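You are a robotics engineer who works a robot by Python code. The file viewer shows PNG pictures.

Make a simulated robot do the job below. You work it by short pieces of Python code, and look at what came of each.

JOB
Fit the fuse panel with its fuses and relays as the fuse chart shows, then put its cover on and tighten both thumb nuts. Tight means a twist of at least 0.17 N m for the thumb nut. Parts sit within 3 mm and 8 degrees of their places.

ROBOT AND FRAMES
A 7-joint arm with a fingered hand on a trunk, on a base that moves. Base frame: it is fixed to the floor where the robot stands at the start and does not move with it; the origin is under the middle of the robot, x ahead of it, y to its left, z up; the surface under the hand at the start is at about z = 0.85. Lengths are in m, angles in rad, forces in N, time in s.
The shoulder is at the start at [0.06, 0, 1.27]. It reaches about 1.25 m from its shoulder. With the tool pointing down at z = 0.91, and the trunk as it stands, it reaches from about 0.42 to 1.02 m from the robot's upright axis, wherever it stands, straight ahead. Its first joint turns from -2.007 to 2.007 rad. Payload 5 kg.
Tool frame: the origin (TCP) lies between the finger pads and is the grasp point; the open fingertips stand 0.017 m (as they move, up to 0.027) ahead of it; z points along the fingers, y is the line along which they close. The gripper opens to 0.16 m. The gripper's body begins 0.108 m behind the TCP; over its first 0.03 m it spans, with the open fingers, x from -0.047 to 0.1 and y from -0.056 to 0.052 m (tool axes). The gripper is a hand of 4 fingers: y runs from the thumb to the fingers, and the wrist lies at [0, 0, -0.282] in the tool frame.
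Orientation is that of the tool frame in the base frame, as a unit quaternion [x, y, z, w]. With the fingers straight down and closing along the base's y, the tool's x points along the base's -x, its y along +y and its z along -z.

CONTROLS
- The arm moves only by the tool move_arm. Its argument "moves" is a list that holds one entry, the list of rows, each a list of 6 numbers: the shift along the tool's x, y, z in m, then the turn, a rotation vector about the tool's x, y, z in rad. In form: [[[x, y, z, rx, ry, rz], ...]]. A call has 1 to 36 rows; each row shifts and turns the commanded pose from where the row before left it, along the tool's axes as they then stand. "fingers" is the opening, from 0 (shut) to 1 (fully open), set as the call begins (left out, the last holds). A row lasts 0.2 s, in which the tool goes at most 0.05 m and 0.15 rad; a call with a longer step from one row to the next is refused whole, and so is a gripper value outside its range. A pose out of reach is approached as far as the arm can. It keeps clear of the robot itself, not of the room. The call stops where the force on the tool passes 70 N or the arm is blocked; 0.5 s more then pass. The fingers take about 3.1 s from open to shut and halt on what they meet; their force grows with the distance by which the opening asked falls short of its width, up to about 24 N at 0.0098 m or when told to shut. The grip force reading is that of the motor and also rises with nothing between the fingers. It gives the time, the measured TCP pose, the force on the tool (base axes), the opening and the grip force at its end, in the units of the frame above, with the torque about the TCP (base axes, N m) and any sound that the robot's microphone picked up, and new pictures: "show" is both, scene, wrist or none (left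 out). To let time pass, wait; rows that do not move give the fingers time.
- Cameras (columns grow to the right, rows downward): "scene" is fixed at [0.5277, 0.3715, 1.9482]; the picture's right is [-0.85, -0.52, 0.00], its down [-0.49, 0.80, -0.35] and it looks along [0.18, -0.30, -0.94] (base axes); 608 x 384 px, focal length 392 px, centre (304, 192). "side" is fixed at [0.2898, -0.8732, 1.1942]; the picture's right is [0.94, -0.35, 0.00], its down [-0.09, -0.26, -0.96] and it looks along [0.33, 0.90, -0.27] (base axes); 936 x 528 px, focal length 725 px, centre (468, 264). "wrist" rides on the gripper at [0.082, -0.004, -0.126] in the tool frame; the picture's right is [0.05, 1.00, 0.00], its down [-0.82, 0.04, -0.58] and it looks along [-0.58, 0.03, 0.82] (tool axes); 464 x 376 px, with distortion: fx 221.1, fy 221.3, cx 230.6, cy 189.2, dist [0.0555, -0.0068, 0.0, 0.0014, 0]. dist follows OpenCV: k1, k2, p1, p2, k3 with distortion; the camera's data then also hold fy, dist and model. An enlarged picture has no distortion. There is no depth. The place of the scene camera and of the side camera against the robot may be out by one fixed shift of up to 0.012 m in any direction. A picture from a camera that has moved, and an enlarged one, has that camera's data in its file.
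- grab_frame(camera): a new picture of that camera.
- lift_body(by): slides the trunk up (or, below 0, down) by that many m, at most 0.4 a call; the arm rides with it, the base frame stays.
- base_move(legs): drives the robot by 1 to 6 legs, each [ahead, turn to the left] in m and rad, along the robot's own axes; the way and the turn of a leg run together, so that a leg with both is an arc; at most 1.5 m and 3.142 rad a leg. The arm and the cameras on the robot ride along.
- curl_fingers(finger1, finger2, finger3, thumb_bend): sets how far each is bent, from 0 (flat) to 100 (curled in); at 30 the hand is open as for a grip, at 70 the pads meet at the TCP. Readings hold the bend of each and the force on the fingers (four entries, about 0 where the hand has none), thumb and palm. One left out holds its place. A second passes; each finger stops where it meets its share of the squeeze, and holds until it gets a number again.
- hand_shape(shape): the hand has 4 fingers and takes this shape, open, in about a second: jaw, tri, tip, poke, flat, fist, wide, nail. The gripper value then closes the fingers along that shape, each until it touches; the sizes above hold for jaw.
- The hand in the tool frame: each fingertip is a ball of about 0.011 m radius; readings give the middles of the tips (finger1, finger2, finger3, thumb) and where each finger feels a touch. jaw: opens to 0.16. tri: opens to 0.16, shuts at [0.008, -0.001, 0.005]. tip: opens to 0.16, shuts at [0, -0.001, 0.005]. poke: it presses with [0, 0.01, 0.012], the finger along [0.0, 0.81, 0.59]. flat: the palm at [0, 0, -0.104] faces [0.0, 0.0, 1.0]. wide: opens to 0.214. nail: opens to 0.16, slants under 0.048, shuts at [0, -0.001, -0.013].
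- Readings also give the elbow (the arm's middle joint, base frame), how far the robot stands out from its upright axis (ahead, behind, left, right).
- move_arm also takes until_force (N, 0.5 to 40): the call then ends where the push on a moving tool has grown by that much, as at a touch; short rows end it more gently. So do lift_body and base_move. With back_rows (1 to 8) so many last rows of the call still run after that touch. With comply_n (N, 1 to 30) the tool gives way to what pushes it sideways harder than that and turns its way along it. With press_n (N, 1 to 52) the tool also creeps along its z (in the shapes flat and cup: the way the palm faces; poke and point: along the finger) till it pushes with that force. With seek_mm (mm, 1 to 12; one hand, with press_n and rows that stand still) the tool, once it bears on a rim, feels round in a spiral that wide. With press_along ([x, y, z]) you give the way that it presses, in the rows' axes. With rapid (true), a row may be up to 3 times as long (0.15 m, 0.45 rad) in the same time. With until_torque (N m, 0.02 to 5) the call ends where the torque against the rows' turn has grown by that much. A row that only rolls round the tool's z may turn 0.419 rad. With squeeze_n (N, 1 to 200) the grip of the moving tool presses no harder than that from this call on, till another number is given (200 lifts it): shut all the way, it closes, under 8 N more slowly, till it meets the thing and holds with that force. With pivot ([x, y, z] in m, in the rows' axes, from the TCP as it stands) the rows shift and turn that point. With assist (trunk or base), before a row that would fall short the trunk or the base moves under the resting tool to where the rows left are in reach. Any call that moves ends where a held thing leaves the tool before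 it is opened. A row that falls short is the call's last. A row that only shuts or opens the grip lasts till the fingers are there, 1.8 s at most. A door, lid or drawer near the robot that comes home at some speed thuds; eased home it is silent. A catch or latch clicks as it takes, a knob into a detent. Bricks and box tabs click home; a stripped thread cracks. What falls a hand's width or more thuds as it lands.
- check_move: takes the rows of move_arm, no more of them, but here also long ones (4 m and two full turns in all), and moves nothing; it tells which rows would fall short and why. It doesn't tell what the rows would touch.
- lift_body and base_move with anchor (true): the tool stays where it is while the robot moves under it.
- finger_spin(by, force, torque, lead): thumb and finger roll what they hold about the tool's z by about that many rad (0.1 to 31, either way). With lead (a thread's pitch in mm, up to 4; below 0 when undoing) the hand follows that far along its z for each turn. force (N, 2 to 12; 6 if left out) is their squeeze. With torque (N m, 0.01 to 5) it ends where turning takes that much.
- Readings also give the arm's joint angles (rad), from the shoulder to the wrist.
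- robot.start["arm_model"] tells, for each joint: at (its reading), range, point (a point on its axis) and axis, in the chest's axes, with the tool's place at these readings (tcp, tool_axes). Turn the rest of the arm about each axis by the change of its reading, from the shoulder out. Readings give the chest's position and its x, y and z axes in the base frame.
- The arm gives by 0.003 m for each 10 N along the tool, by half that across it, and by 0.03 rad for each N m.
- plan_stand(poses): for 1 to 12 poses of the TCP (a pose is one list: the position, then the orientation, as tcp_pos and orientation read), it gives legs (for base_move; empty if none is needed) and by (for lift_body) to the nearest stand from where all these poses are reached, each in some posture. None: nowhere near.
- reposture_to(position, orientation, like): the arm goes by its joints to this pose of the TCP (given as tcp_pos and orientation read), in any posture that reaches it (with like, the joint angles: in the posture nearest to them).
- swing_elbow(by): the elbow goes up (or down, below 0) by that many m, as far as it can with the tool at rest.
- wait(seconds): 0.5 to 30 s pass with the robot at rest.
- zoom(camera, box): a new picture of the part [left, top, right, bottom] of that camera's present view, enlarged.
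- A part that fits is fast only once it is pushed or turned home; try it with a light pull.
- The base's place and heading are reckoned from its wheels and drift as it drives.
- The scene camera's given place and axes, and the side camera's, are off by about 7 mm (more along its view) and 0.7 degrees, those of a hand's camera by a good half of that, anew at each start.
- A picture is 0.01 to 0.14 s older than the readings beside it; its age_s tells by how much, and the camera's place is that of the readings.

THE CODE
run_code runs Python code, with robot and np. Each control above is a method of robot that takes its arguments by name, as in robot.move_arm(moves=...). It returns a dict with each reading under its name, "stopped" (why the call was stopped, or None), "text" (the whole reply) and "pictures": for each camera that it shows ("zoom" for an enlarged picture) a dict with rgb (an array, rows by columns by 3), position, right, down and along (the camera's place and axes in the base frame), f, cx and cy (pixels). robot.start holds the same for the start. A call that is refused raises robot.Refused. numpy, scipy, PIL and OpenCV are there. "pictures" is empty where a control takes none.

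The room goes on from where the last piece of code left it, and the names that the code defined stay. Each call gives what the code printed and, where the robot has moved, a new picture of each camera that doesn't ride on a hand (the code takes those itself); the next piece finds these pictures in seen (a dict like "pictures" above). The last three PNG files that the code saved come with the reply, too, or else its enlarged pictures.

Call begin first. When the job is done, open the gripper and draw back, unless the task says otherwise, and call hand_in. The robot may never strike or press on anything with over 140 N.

Request:
begin()

```text
The code runs in /workdir/runs/start0.
t: 0.0
tcp_pos: [0.5893, 0.2461, 1.1752]
orientation: [0.001, 1.0, 0.0, 0.0]
ft_force: [0.2, -0.5, -0.9]
wrist_torque: [0.0, 0.03, 0.01]
gripper_width: 0.16
gripper_force: 0.0
shape: jaw
bend: [30.0, 30.0, 30.0, 30.0]
finger forces: [0.0, 0.1, 0.0, 0.0, 0.0, 0.1]
fingertips: [[0.0298, 0.09, 0.0069], [-0.0003, 0.0897, 0.007], [-0.0298, 0.0906, 0.0069], [-0.0004, -0.0921, 0.0043]]
joint angles: [-0.147, 0.358, 0.351, 1.946, -0.157, 0.864, -0.991]
elbow: [0.2673, 0.045, 1.7224]
trunk travel left (down, up): [-0.625, 0.365]
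robot x, y, heading: [0.0021, -0.0007, 0.002]
stands out: [0.657, 0.31, 0.35, 0.35]
chest position: [0.0004, 0.0008, 1.2704]
chest axes: [[1.0, 0.0, -0.0001], [0.0, 1.0, -0.0001], [0.0001, 0.0001, 1.0]]
at 0 s; pictures: scene, side
```

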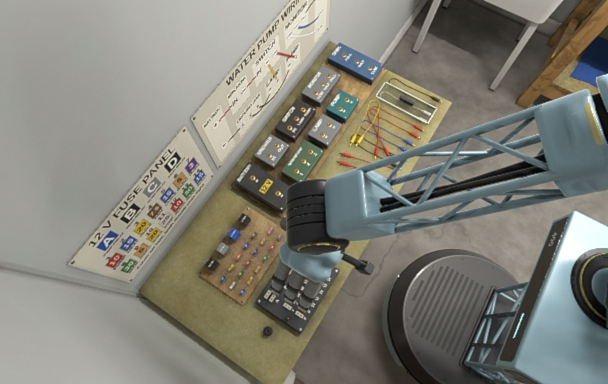

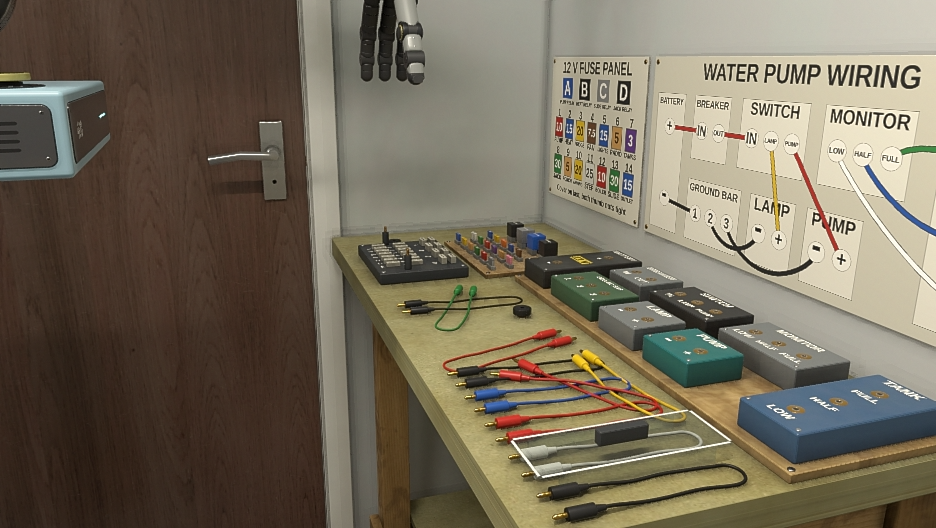

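```python
import numpy as np, cv2, json
from PIL import Image
def save(p,name):
    Image.fromarray(np.asarray(p['rgb']).astype(np.uint8)).save(name)
print(robot.start.keys())
print(robot.start['arm_model'])
r=robot.zoom(camera='side',box=[545,50,660,230]); save(r['pictures']['zoom'],'a.png')
print({k:v for k,v in r['pictures']['zoom'].items() if k!='rgb'}, r['pictures']['zoom']['rgb'].shape)
r=robot.zoom(camera='scene',box=[60,120,220,290]); save(r['pictures']['zoom'],'b.png')
r=robot.grab_frame(camera='wrist'); save(r['pictures']['wrist'],'c.png')
print({k:v for k,v in r['pictures']['wrist'].items() if k!='rgb'})
```

```text
dict_keys(['stopped', 'text', 't', 'tcp_pos', 'orientation', 'ft_force', 'wrist_torque', 'gripper_width', 'gripper_force', 'shape', 'bend', 'finger forces', 'fingertips', 'joint angles', 'elbow', 'trunk travel left (down, up)', 'robot x, y, heading', 'stands out', 'chest position', 'chest axes', 'pictures', 'arm_model'])
{'at': [-0.14713, 0.35709, 0.34994, 1.94569, -0.15691, 0.86481, -0.99205], 'range': [[-1.95477, 1.95477], [-0.31416, 2.70526], [-2.56563, 2.56563], [0.03491, 2.56563], [-2.86234, 2.86234], [-2.00713, 2.00713], [-3.00197, 3.00197]], 'point': [[0.0599, -0.0002, -0.0999], [0.0599, -0.0002, 0.0001], [0.1117, 0.0075, 0.1404], [0.268, 0.0456, 0.4536], [0.3887, 0.1165, 0.3905], [0.5883, 0.2472, 0.1872], [0.5882, 0.2472, 0.1172]], 'axis': [[0.0001, 0.0001, -1.0], [-0.1466, 0.9892, 0.0001], [0.3458, 0.0511, 0.9369], [-0.4555, 0.8821, 0.12], [0.6368, 0.417, -0.6485], [-0.5471, 0.8371, 0.001], [-0.0002, 0.0011, -1.0]], 'slides': [False, False, False, False, False, False, False], 'tcp': [0.5882, 0.2475, -0.0945], 'tool_axes': [[-1.0, -0.0002, 0.0002], [-0.0001, 1.0, 0.0011], [-0.0002, 0.0011, -1.0]]}
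{'position': array([ 0.2898, -0.8732,  1.1942]), 'right': array([ 0.9385, -0.3453,  0.    ]), 'down': array([-0.0938, -0.255 , -0.9624]), 'along': array([ 0.3323,  0.9032, -0.2717]), 'f': 2127.6, 'cx': 73.5, 'cy': 627.7, 'age_s': 0.045} (528, 936, 3)
{'position': array([0.5063, 0.2453, 1.302 ]), 'right': array([-5.120e-02,  9.987e-01,  7.000e-04]), 'down': array([0.8155, 0.0414, 0.5772]), 'along': array([ 0.5765,  0.0302, -0.8166]), 'f': 221.1, 'cx': 230.6, 'cy': 189.2, 'fy': 221.3, 'dist': array([ 0.0555, -0.0068,  0.    ,  0.0014,  0.    ]), 'model': 'radial', 'age_s': 0.033}
at 0 s; pictures: a.png, b.png, c.png
```

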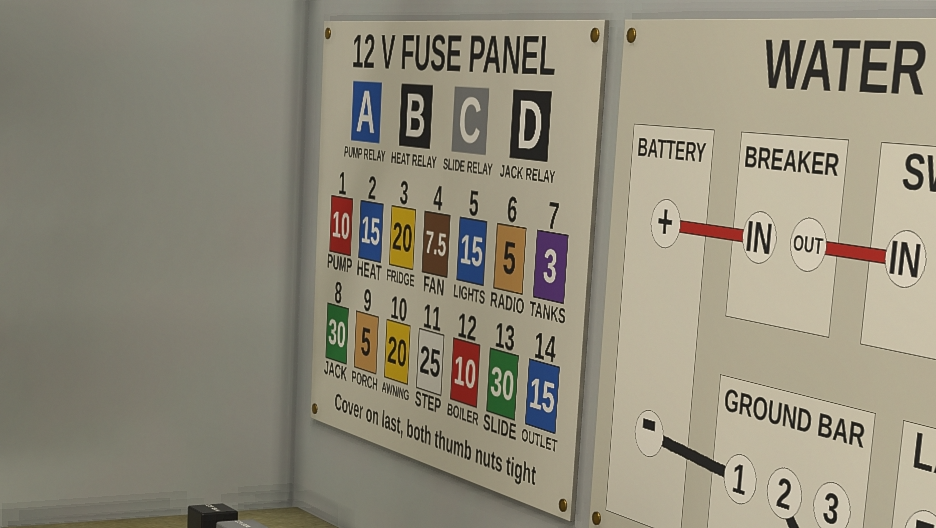

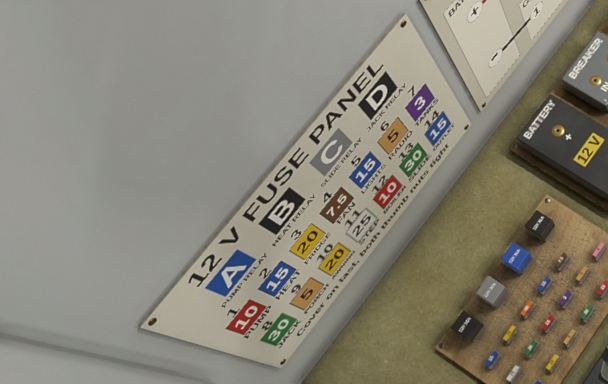

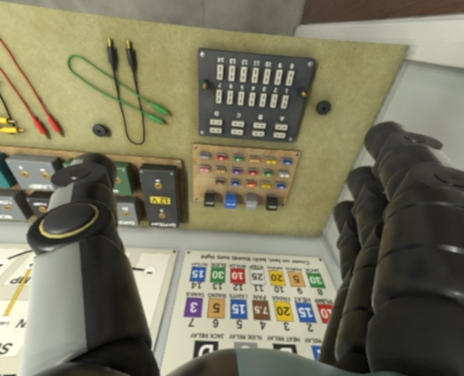

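```python
r=robot.zoom(camera='wrist',box=[180,35,345,145]); save(r['pictures']['zoom'],'a.png')
print({k:v for k,v in r['pictures']['zoom'].items() if k!='rgb'}, r['pictures']['zoom']['rgb'].shape)
r=robot.zoom(camera='wrist',box=[185,130,310,225]); save(r['pictures']['zoom'],'b.png')
r=robot.zoom(camera='side',box=[350,200,570,320]); save(r['pictures']['zoom'],'c.png')
```

```text
{'position': array([0.5063, 0.2453, 1.302 ]), 'right': array([-5.120e-02,  9.987e-01,  7.000e-04]), 'down': array([0.8155, 0.0414, 0.5772]), 'along': array([ 0.5765,  0.0302, -0.8166]), 'f': 630.4, 'cx': 143.6, 'cy': 466.1, 'age_s': 0.033} (380, 464, 3)
at 0 s; pictures: a.png, b.png, c.png
```

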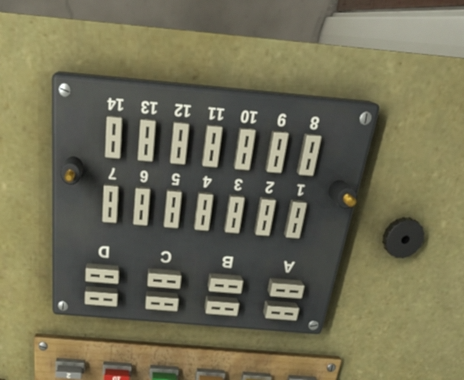

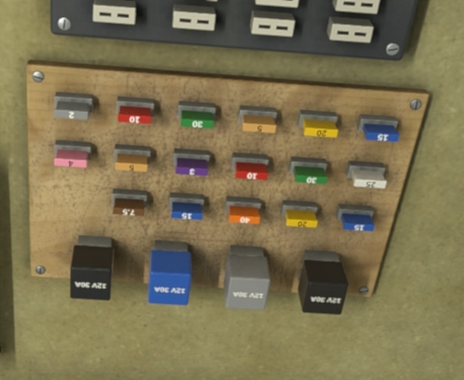

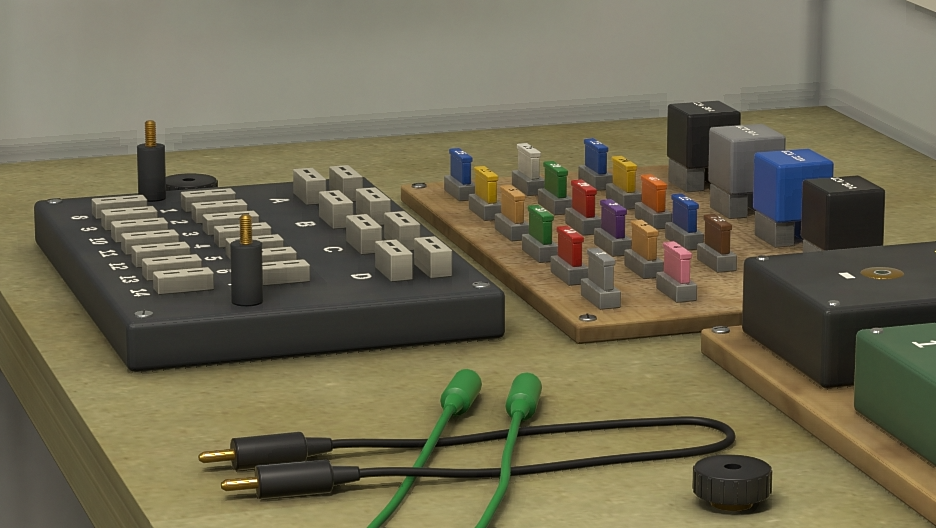

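```python
r=robot.zoom(camera='side',box=[490,390,750,500]); save(r['pictures']['zoom'],'a.png')
r=robot.zoom(camera='scene',box=[360,65,460,135]); save(r['pictures']['zoom'],'b.png')
r=robot.zoom(camera='scene',box=[190,200,350,345]); save(r['pictures']['zoom'],'c.png')
```

```text
at 0 s; pictures: a.png, b.png, c.png
```

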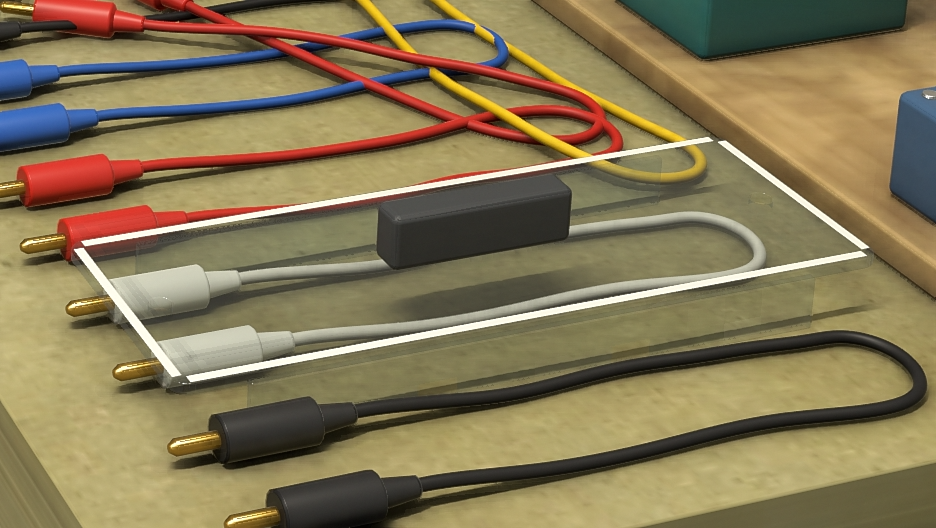

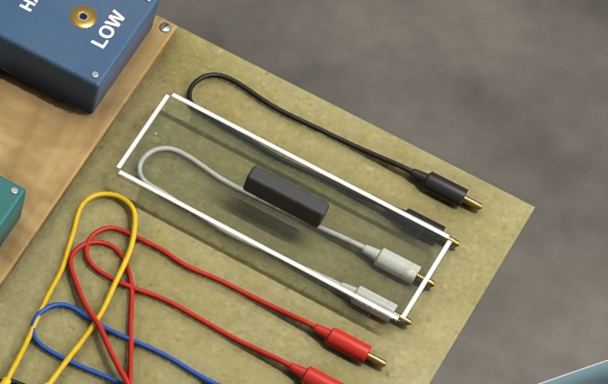

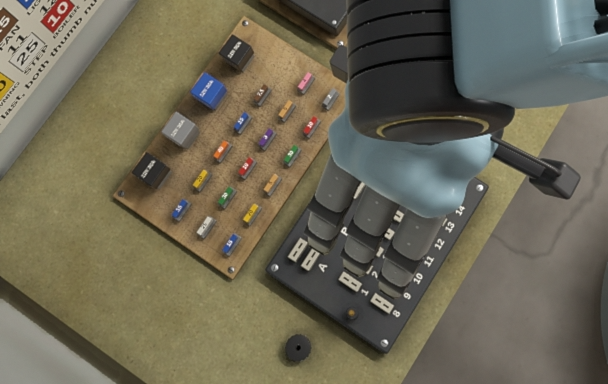

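```python
import time
from scipy.spatial.transform import Rotation as Rot
np.set_printoptions(precision=4,suppress=True,linewidth=160)
S={'r':robot.start}
def upd(r):
    if 'tcp_pos' in r: S['r']=r
    return r
def pose():
    r=S['r']; return np.array(r['tcp_pos'],float), Rot.from_quat(r['orientation'])
def ray(p,u,v):
    if 'dist' in p:
        K=np.array([[p['f'],0,p['cx']],[0,p.get('fy',p['f']),p['cy']],[0,0,1]])
        x,y=cv2.undistortPoints(np.array([[[u,v]]],float),K,np.array(p['dist'],float))[0,0]
    else:
        x=(u-p['cx'])/p['f']; y=(v-p['cy'])/p['f']
    d=np.array(p['right'])*x+np.array(p['down'])*y+np.array(p['along'])
    return np.array(p['position']),d/np.linalg.norm(d)
def onz(p,u,v,z):
    o,d=ray(p,u,v); return o+d*(z-o[2])/d[2]
def tri(obs):
    A=np.zeros((3,3));b=np.zeros(3)
    rs=[ray(*o) for o in obs]
    for o,d in rs:
        M=np.eye(3)-np.outer(d,d);A+=M;b+=M@o
    X=np.linalg.solve(A,b)
    return X,[round(float(np.linalg.norm(np.cross(X-o,d))),4) for o,d in rs]
w=robot.zoom(camera='wrist',box=[180,35,345,145])
print(w.keys()); print(w['text'])
w=w['pictures']['zoom']
s=robot.zoom(camera='side',box=[350,200,570,320])['pictures']['zoom']
sc=robot.zoom(camera='scene',box=[190,200,350,345])['pictures']['zoom']
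print('screw14',tri([(w,65,90),(s,143,314),(sc,481,187)]))
print('screw8',tri([(w,365,118),(s,54,201),(sc,385,343)]))
print('screwA',tri([(w,313,325),(sc,275,268)]))
print('screwD',tri([(w,63,305),(s,481,285)]))
print('stud L',tri([(w,349,199),(s,151,122)]))
print('stud R',tri([(w,70,176),(s,246,216)]))
print('nut L',tri([(w,405,240),(s,190,180),(sc,298,348)]))
```

```text
dict_keys(['stopped', 'text', '2.85 times; it has an f, cx and cy of its own', 'pictures'])
2.85 times; it has an f, cx and cy of its own
screw14 (array([0.5415, 0.1899, 0.8764]), [0.0117, 0.0011, 0.0117])
screw8 (array([0.5462, 0.3675, 0.8789]), [0.0108, 0.0035, 0.0094])
screwA (array([0.6669, 0.36  , 0.9151]), [0.0061, 0.0061])
screwD (array([0.6743, 0.1969, 0.8713]), [0.0006, 0.0006])
stud L (array([0.5882, 0.3716, 0.9047]), [0.0017, 0.0017])
stud R (array([0.5838, 0.2063, 0.9044]), [0.0014, 0.0014])
nut L (array([0.6164, 0.415 , 0.8711]), [0.0103, 0.0038, 0.0085])
at 0 s; pictures: 011_zoom.png, 012_zoom.png, 013_zoom.png
```

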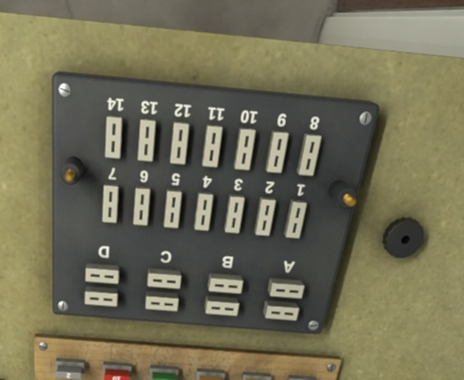

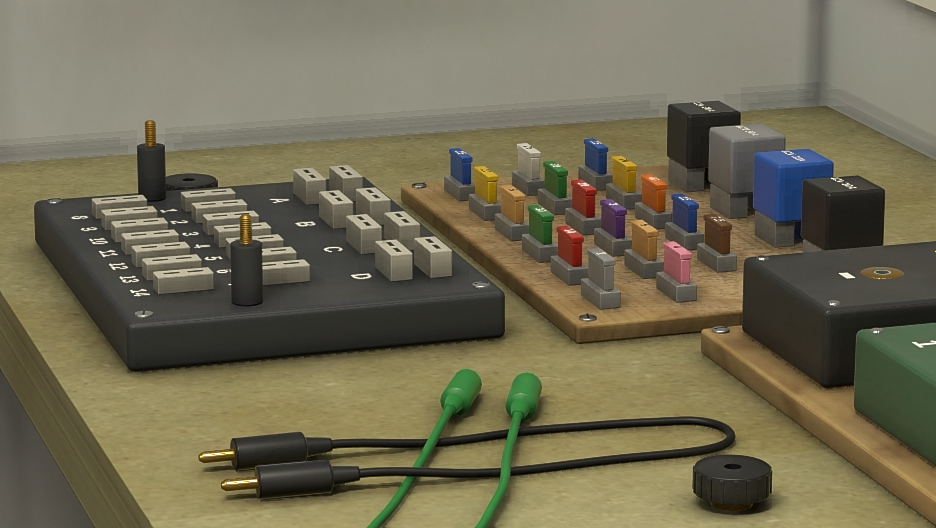

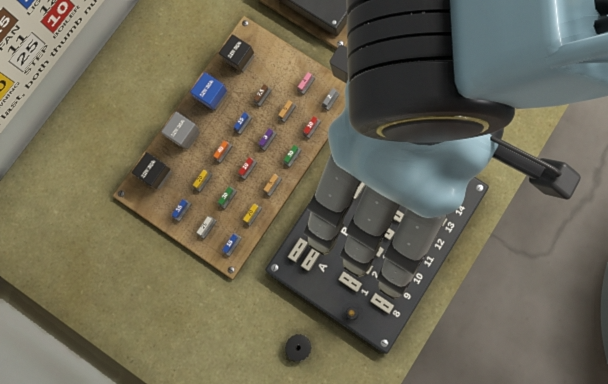

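```python
sc=robot.start['pictures']['scene']
for n,uv in dict(corner=(140,294),front_left=(280,383),front_right=(451,101),back_right=(330,42),nutL=(267,331),cover=(406,100)).items():
    print(n,onz(sc,*uv,0.85))
RD=Rot.from_quat([0,1,0,0])
def Rz(deg): return Rot.from_euler('z',deg,degrees=True)*RD
def rows_to(p0,R0,p1,R1,step=0.04,astep=0.12,nmin=1):
    rv=(R0.inv()*R1).as_rotvec(); d=np.array(p1)-p0
    n=max(nmin,int(np.ceil(np.linalg.norm(d)/step)),int(np.ceil(np.linalg.norm(rv)/astep)))
    rows=[];R=R0
    for i in range(n):
        rows.append([float(x) for x in list(R.inv().apply(d/n))+list(rv/n)])
        R=R*Rot.from_rotvec(rv/n)
    return rows
def brief(r):
    print('t',r.get('t'),'pos',r.get('tcp_pos'),'q',r.get('orientation'),'F',r.get('ft_force'),'T',r.get('wrist_torque'),'w',r.get('gripper_width'),'gf',r.get('gripper_force'),'ff',r.get('finger forces'),'stop',r.get('stopped'))
def goto(p,R=None,step=0.04,astep=0.12,**kw):
    p0,R0=pose()
    if R is None: R=R0
    rows=rows_to(p0,R0,p,R,step,astep)
    while rows:
        r=upd(robot.move_arm(moves=[rows[:36]],**kw)); rows=rows[36:]
        if r['stopped']: print('STOP',r['stopped']); break
    return r
r=upd(robot.hand_shape(shape='tip')); print(r['text'])
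r=upd(robot.move_arm(moves=[[[0]*6]*10],fingers=0.2,show='both')); print(r['text'])
print(r['pictures'].keys())
save(r['pictures']['wrist'],'a.png')
r=robot.zoom(camera='side',box=[300,0,480,110]); save(r['pictures']['zoom'],'b.png')
```

```text
corner [0.968  0.5097 0.85  ]
front_left [0.5238 0.4937 0.85  ]
front_right [ 0.4993 -0.5013  0.85  ]
back_right [ 0.9585 -0.5015  0.85  ]
nutL [0.6204 0.4074 0.85  ]
cover [ 0.6266 -0.4275  0.85  ]
t: 0.9
tcp_pos: [0.5894, 0.2461, 1.1752]
orientation: [0.001, 1.0, 0.001, 0.0]
ft_force: [0.8, -0.4, 0.3]
wrist_torque: [0.01, -0.02, -0.04]
gripper_width: 0.16
gripper_force: 0.1
shape: tip
bend: [3.0, 30.0, 3.0, 25.0]
finger forces: [0.1, 0.0, 0.1, 0.0, 0.0, 0.0]
fingertips: [[0.0297, 0.1229, -0.0135], [-0.0003, 0.0897, 0.007], [-0.0303, 0.1215, -0.0127], [0.0006, -0.0935, 0.0047]]
joint angles: [-0.147, 0.358, 0.351, 1.946, -0.157, 0.864, -0.991]
elbow: [0.2673, 0.045, 1.7224]
trunk travel left (down, up): [-0.625, 0.365]
robot x, y, heading: [0.0021, -0.0007, 0.002]
stands out: [0.657, 0.31, 0.385, 0.35]
chest position: [0.0004, 0.0008, 1.2704]
chest axes: [[1.0, 0.0, -0.0001], [0.0, 1.0, -0.0002], [0.0001, 0.0002, 1.0]]
t: 5.5
tcp_pos: [0.5894, 0.2461, 1.1752]
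orientation: [0.001, 1.0, 0.0, 0.0]
ft_force: [0.1, -0.1, -0.5]
mean force: [-0.03, 0.0, 0.02]
wrist_torque: [0.02, 0.03, -0.01]
gripper_width: 0.0319
gripper_force: 0.0
shape: tip
bend: [2.0, 62.0, 2.0, 62.0]
finger forces: [0.1, 0.0, 0.0, 0.0, 0.0, 0.0]
fingertips: [[0.0297, 0.1252, -0.0148], [0.0006, 0.0253, 0.0063], [-0.03, 0.123, -0.0132], [-0.0007, -0.0293, 0.0043]]
joint angles: [-0.147, 0.358, 0.351, 1.946, -0.157, 0.864, -0.991]
elbow: [0.2673, 0.045, 1.7224]
joints allow a turn about the tool's z of: [5.061, -2.793]
trunk travel left (down, up): [-0.625, 0.365]
robot x, y, heading: [0.0021, -0.0007, 0.002]
stands out: [0.657, 0.31, 0.387, 0.35]
chest position: [0.0004, 0.0008, 1.2704]
chest axes: [[1.0, 0.0, -0.0001], [0.0, 1.0, -0.0002], [0.0001, 0.0002, 1.0]]
dict_keys(['scene', 'wrist'])
at 5 s; pictures: scene, side, a.png, b.png
```

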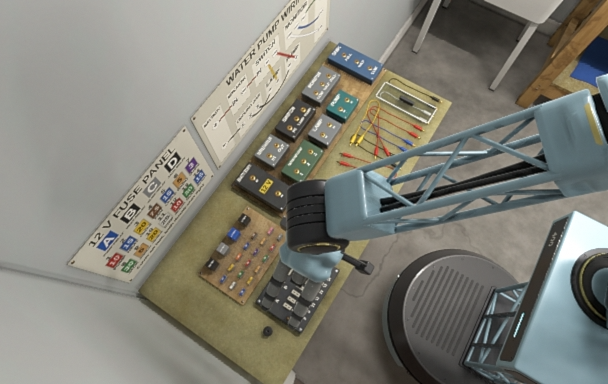

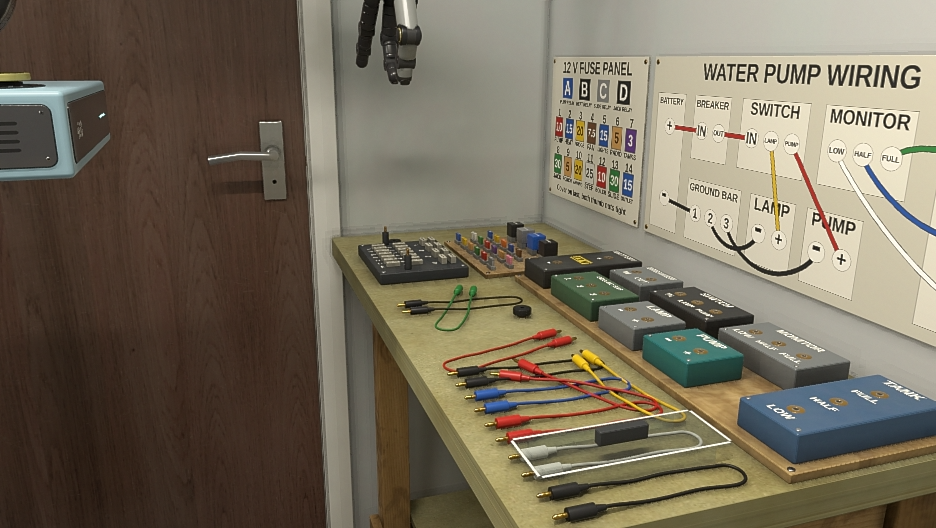

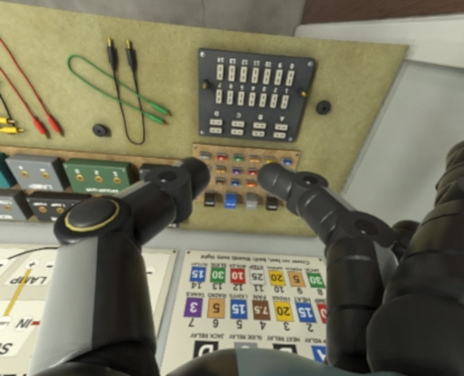

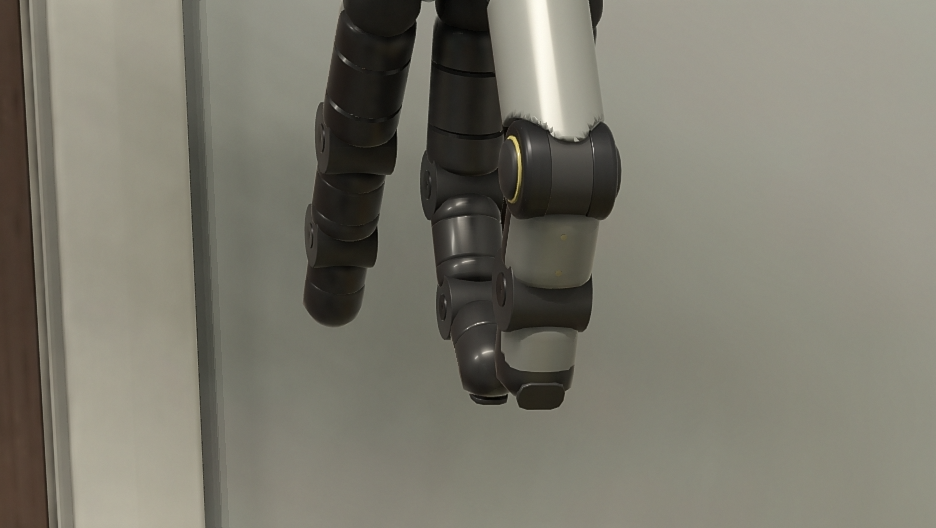

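```python
r=goto([0.60,0.20,1.05],Rz(74)); brief(r)
def sidezoom(P,half=0.06,cam='side'):
    p=robot.start['pictures'][cam]
    d=np.array(P)-p['position']; z=d@p['along']
    u=p['cx']+p['f']*(d@p['right'])/z; v=p['cy']+p['f']*(d@p['down'])/z
    h=half*p['f']/z; H,W=p['rgb'].shape[:2]; hv=h*H/W
    return robot.zoom(camera=cam,box=[float(max(0,u-h)),float(max(0,v-hv)),float(min(W,u+h)),float(min(H,v+hv))])['pictures']['zoom']
r=upd(robot.move_arm(moves=[[[0]*6]*6],fingers=0.12)); brief(r); print(r['fingertips'])
z=sidezoom(pose()[0]+[0,0,0.03],0.13); save(z,'a.png'); print(z['f'])
r=upd(robot.hand_shape(shape='nail'))
r=upd(robot.move_arm(moves=[[[0]*6]*10],fingers=0.12)); brief(r); print(r['fingertips'])
z=sidezoom(pose()[0]+[0,0,0.03],0.13); save(z,'b.png')
r=robot.zoom(camera='wrist',box=[150,100,320,240]); save(r['pictures']['zoom'],'c.png')
```

```text
t 8.1 pos [0.5984, 0.2013, 1.0499] q [-0.603, 0.798, 0.0, 0.0] F [-0.4, -0.9, -0.1] T [-0.02, -0.02, 0.01] w 0.0319 gf 0.0 ff [0.0, 0.1, 0.0, 0.0, 0.1, 0.0] stop None
t 10.0 pos [0.5986, 0.2013, 1.05] q [-0.602, 0.798, 0.001, 0.0] F [0.4, 0.8, 0.1] T [0.0, 0.01, 0.0] w 0.0182 gf 0.1 ff [0.0, 0.0, 0.0, 0.0, 0.0, 0.0] stop None
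[[0.0302, 0.1229, -0.0145], [-0.0007, 0.0204, 0.0067], [-0.03, 0.123, -0.0132], [-0.0001, -0.0223, 0.0041]]
3972.8
t 16.2 pos [0.5986, 0.2013, 1.05] q [-0.602, 0.798, 0.001, 0.0] F [0.2, 0.0, 0.1] T [0.01, 0.0, 0.02] w 0.0187 gf 0.1 ff [0.1, 0.0, 0.0, 0.0, 0.0, 0.1] stop None
[[0.0296, 0.1259, -0.0145], [0.0006, 0.0202, -0.0121], [-0.0302, 0.124, -0.0147], [-0.0002, -0.0219, -0.0138]]
at 16 s; pictures: scene, side, a.png, b.png, c.png
```

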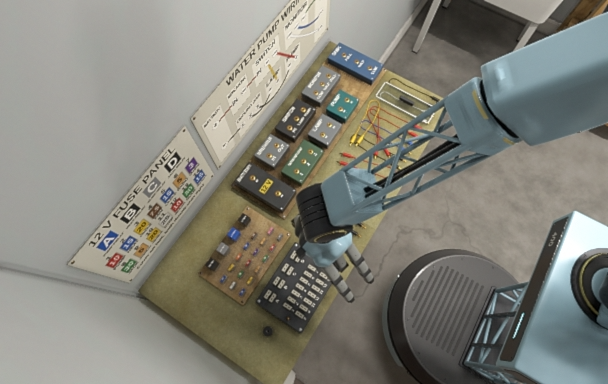

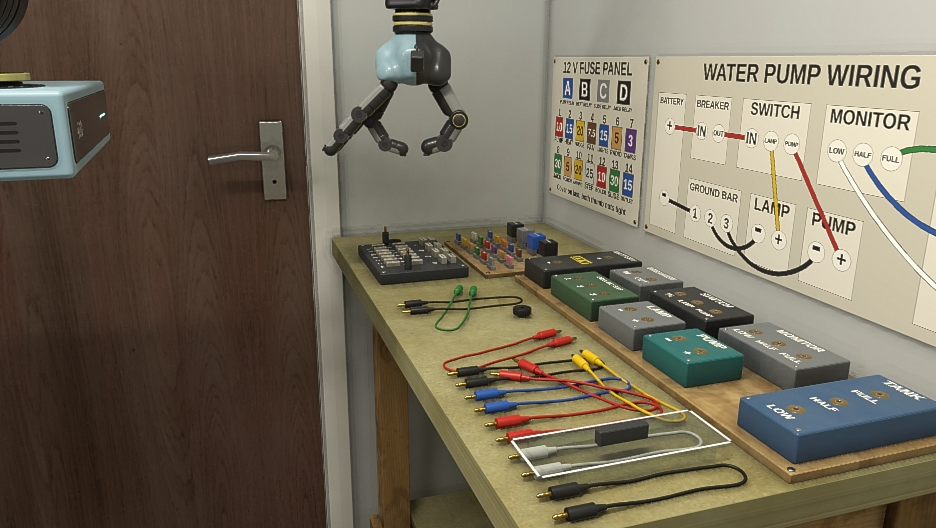

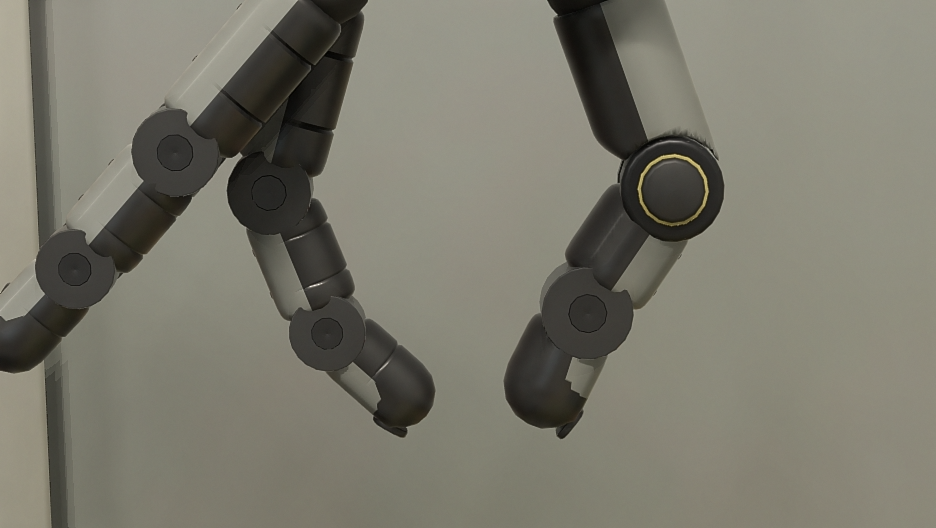

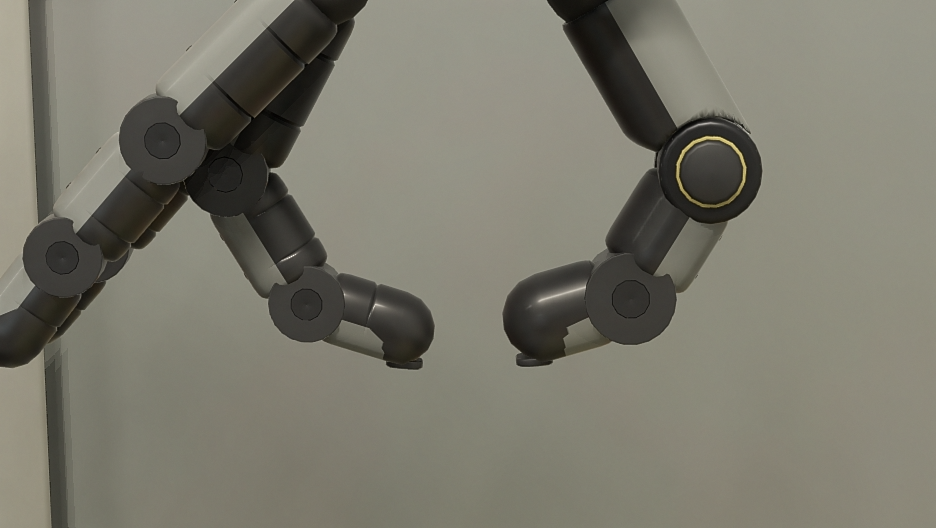

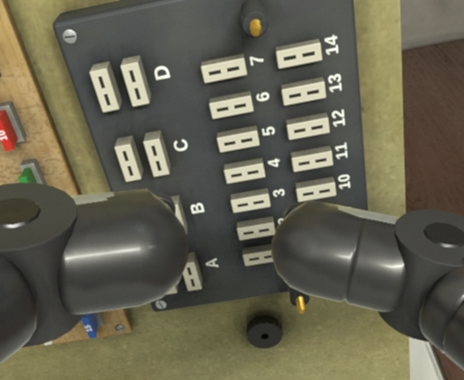

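```python
import pickle,os
r=upd(robot.hand_shape(shape='tip'))
def still(n=3,**kw): return upd(robot.move_arm(moves=[[[0]*6]*n],**kw))
def mosaic(box=(0,0,464,376),sc=4):
    # undistorted stitched picture of the wrist camera
    tw,th=464/sc,376/sc
    l,t,rr,b=box
    nx=max(1,int(np.ceil((rr-l-tw)/(tw*0.85)))+1); ny=max(1,int(np.ceil((b-t-th)/(th*0.85)))+1)
    xs=np.linspace(l,max(l,rr-tw),nx); ys=np.linspace(t,max(t,b-th),ny)
    F=221.2*sc; W=int((rr-l)*sc);H=int((b-t)*sc); CX=(230.6-l)*sc; CY=(189.2-t)*sc
    acc=np.zeros((H,W,3),np.float32); wt=np.zeros((H,W),np.float32)
    for y in ys:
        for x in xs:
            x0=min(x,464-tw); y0=min(y,376-th)
            p=robot.zoom(camera='wrist',box=[float(x0),float(y0),float(x0+tw),float(y0+th)])['pictures']['zoom']
            s=F/p['f']; M=np.array([[s,0,CX-s*p['cx']],[0,s,CY-s*p['cy']]])
            im=np.asarray(p['rgb']).astype(np.float32); h,w_=im.shape[:2]
            m=np.minimum(np.minimum(np.arange(h),np.arange(h)[::-1])[:,None],np.minimum(np.arange(w_),np.arange(w_)[::-1])[None,:]).astype(np.float32)+0.01
            mm=cv2.warpAffine(m,M,(W,H)); acc+=cv2.warpAffine(im,M,(W,H),borderMode=cv2.BORDER_REPLICATE)*mm[...,None]; wt+=mm
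    out=dict(rgb=(acc/np.maximum(wt,1e-6)[...,None]).clip(0,255).astype(np.uint8),f=F,cx=CX,cy=CY)
    for k in ('position','right','down','along'): out[k]=np.array(p[k])
    out['tcp']=np.array(S['r']['tcp_pos']); out['q']=np.array(S['r']['orientation']); out['joints']=S['r']['joint angles']
    return out
V={}
r=goto([0.66,0.28,0.97],Rz(0)); r=still(); brief(r)
t0=time.time(); V['a']=mosaic(sc=3); print(time.time()-t0); save(V['a'],'a.png'); brief(still(1))
```

```text
t 20.5 pos [0.6586, 0.2812, 0.9681] q [-0.001, 1.0, 0.0, 0.0] F [0.3, 0.1, 0.2] T [0.02, 0.0, -0.02] w 0.1593 gf 0.1 ff [0.0, 0.0, 0.0, 0.1, 0.0, 0.0] stop None
8.613061666488647
t 20.8 pos [0.6586, 0.2812, 0.9681] q [-0.001, 1.0, 0.0, 0.0] F [-0.2, -1.1, 0.4] T [-0.03, 0.04, -0.01] w 0.1593 gf 0.0 ff [0.1, 0.0, 0.0, 0.0, 0.1, 0.0] stop None
at 21 s; pictures: scene, side, a.png
```

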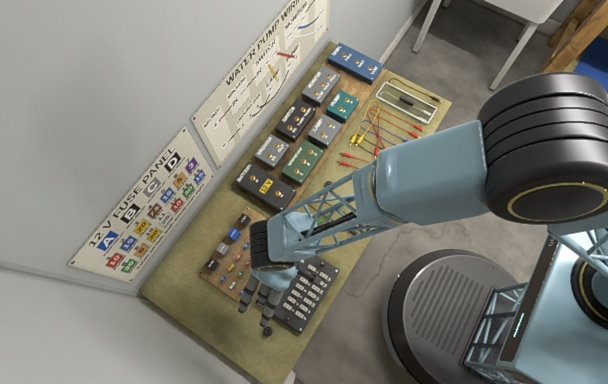

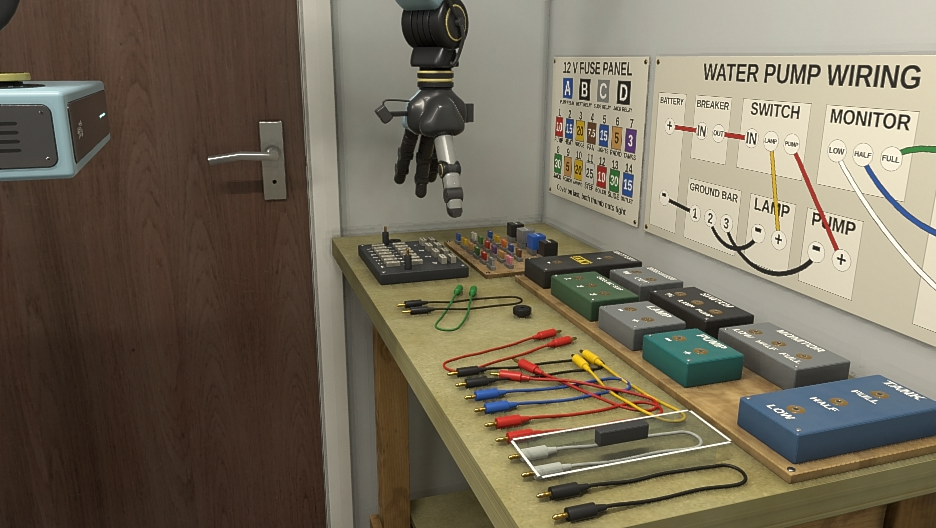

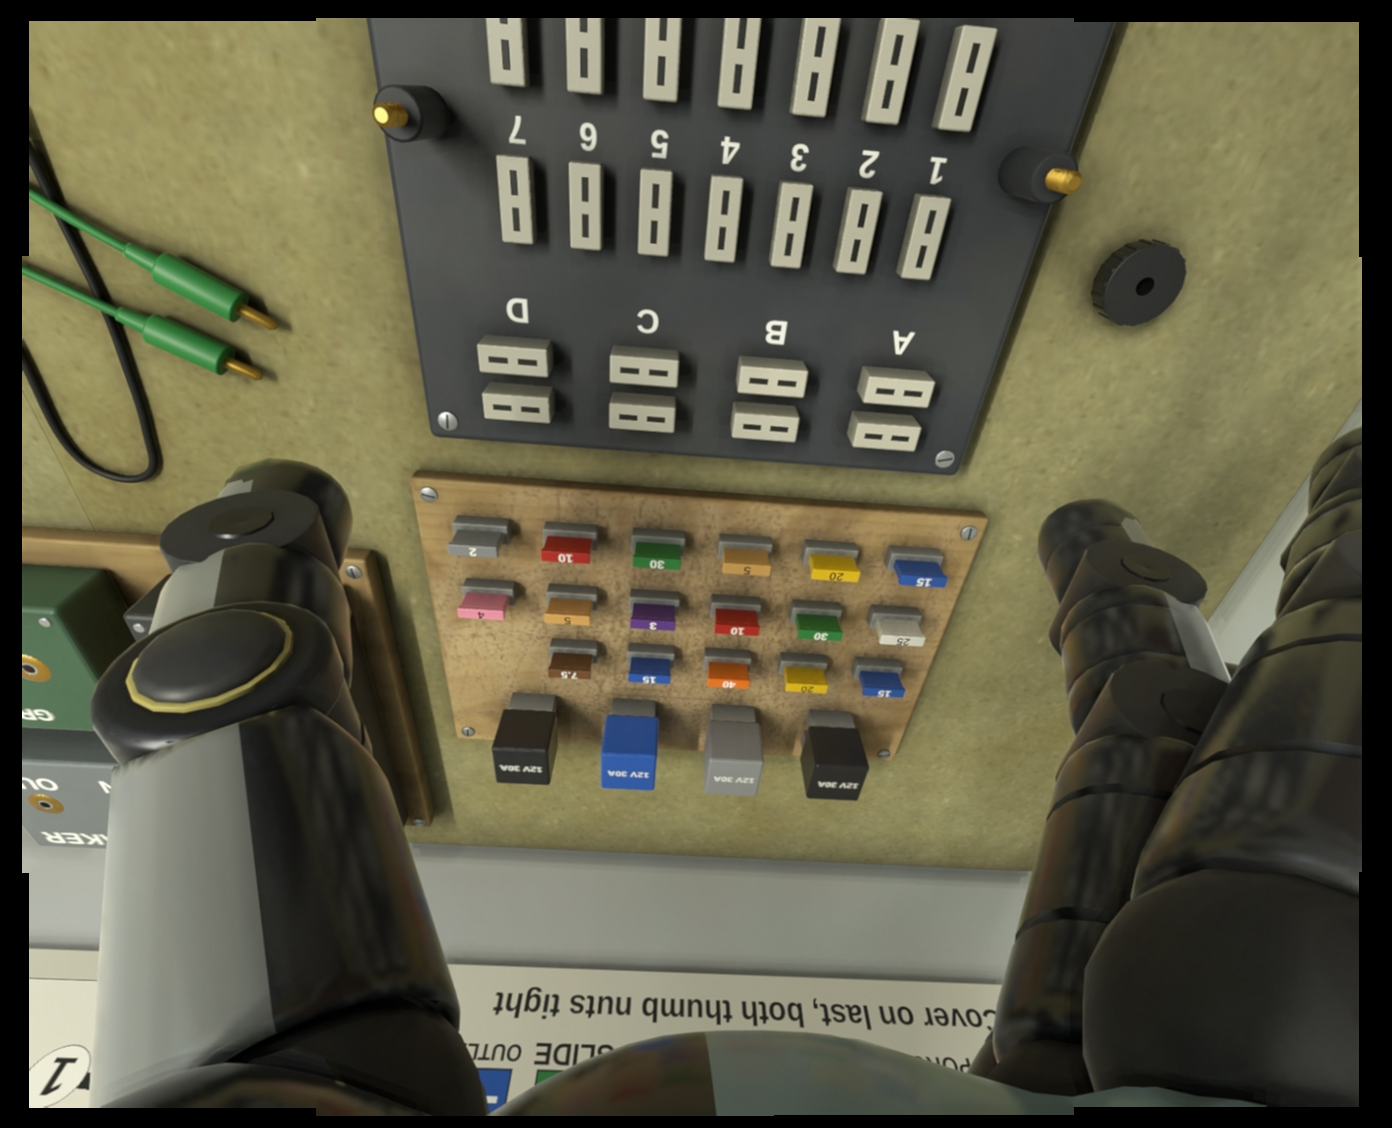

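```python
views={'b':([0.58,0.28,0.97],0),'c':([0.75,0.28,0.97],0),'d':([0.82,0.28,0.97],0),'e':([0.76,0.30,0.97],90),'f':([0.61,0.30,0.97],90),'g':([0.61,0.22,0.97],90),'h':([0.61,0.26,0.97],-90),'i':([0.74,0.26,0.97],-90)}
for k in 'bcdefg':
    p,y=views[k]
    r=goto(p,Rz(y)); r=still(3); print(k); brief(r); print(r['joint angles'])
    V[k]=mosaic(box=(20,0,444,280),sc=3); save(V[k],f'v{k}.png')
pickle.dump(V,open('V.pkl','wb'))
for k,n in zip('def','abc'): save(V[k],n+'.png')
```

```text
b
t 22.3 pos [0.5801, 0.2782, 0.9714] q [-0.001, 1.0, 0.0, 0.0] F [-0.6, -0.1, -0.4] T [0.01, 0.02, -0.02] w 0.1593 gf 0.0 ff [0.1, 0.1, 0.0, 0.1, 0.1, 0.0] stop None
[-0.365, 0.658, 0.157, 2.007, -0.202, 0.492, -0.904]
c
t 24.4 pos [0.753, 0.2796, 0.9696] q [-0.001, 1.0, -0.001, -0.001] F [0.1, 0.5, 0.5] T [0.03, -0.03, -0.05] w 0.1593 gf 0.1 ff [0.0, 0.1, 0.1, 0.0, 0.0, 0.1] stop None
[-0.258, 0.867, 0.187, 1.548, -0.209, 0.747, -1.038]
d
t 25.9 pos [0.8223, 0.2775, 0.9727] q [0.004, 1.0, 0.002, 0.002] F [0.1, -0.3, -0.1] T [-0.01, 0.0, 0.0] w 0.1593 gf 0.0 ff [0.0, 0.0, 0.1, 0.1, 0.1, 0.0] stop None
[-0.234, 0.967, 0.194, 1.323, -0.208, 0.867, -1.084]
e
t 29.9 pos [0.7565, 0.3027, 0.968] q [0.709, -0.706, 0.0, 0.004] F [0.0, -0.1, 0.2] T [0.01, 0.02, 0.01] w 0.1593 gf 0.1 ff [0.0, 0.1, 0.0, 0.0, 0.1, 0.1] stop None
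[-0.065, 0.96, 0.545, 1.501, -0.599, 0.86, -2.327]
f
t 31.8 pos [0.6101, 0.3033, 0.9698] q [-0.706, 0.708, -0.001, 0.0] F [0.6, 0.0, -0.2] T [0.0, -0.04, -0.01] w 0.1593 gf 0.0 ff [0.0, 0.1, 0.0, 0.0, 0.1, 0.0] stop None
[-0.112, 0.766, 0.506, 1.904, -0.616, 0.628, -2.128]
g
t 33.6 pos [0.6071, 0.2183, 0.9704] q [0.709, -0.706, -0.003, -0.002] F [0.3, 0.7, 0.6] T [-0.01, -0.01, -0.02] w 0.1593 gf 0.0 ff [0.1, 0.0, 0.0, 0.0, 0.0, 0.0] stop None
[0.037, 0.723, 0.515, 2.009, -0.635, 0.567, -2.227]
at 34 s; pictures: scene, side, a.png, b.png, c.png
```

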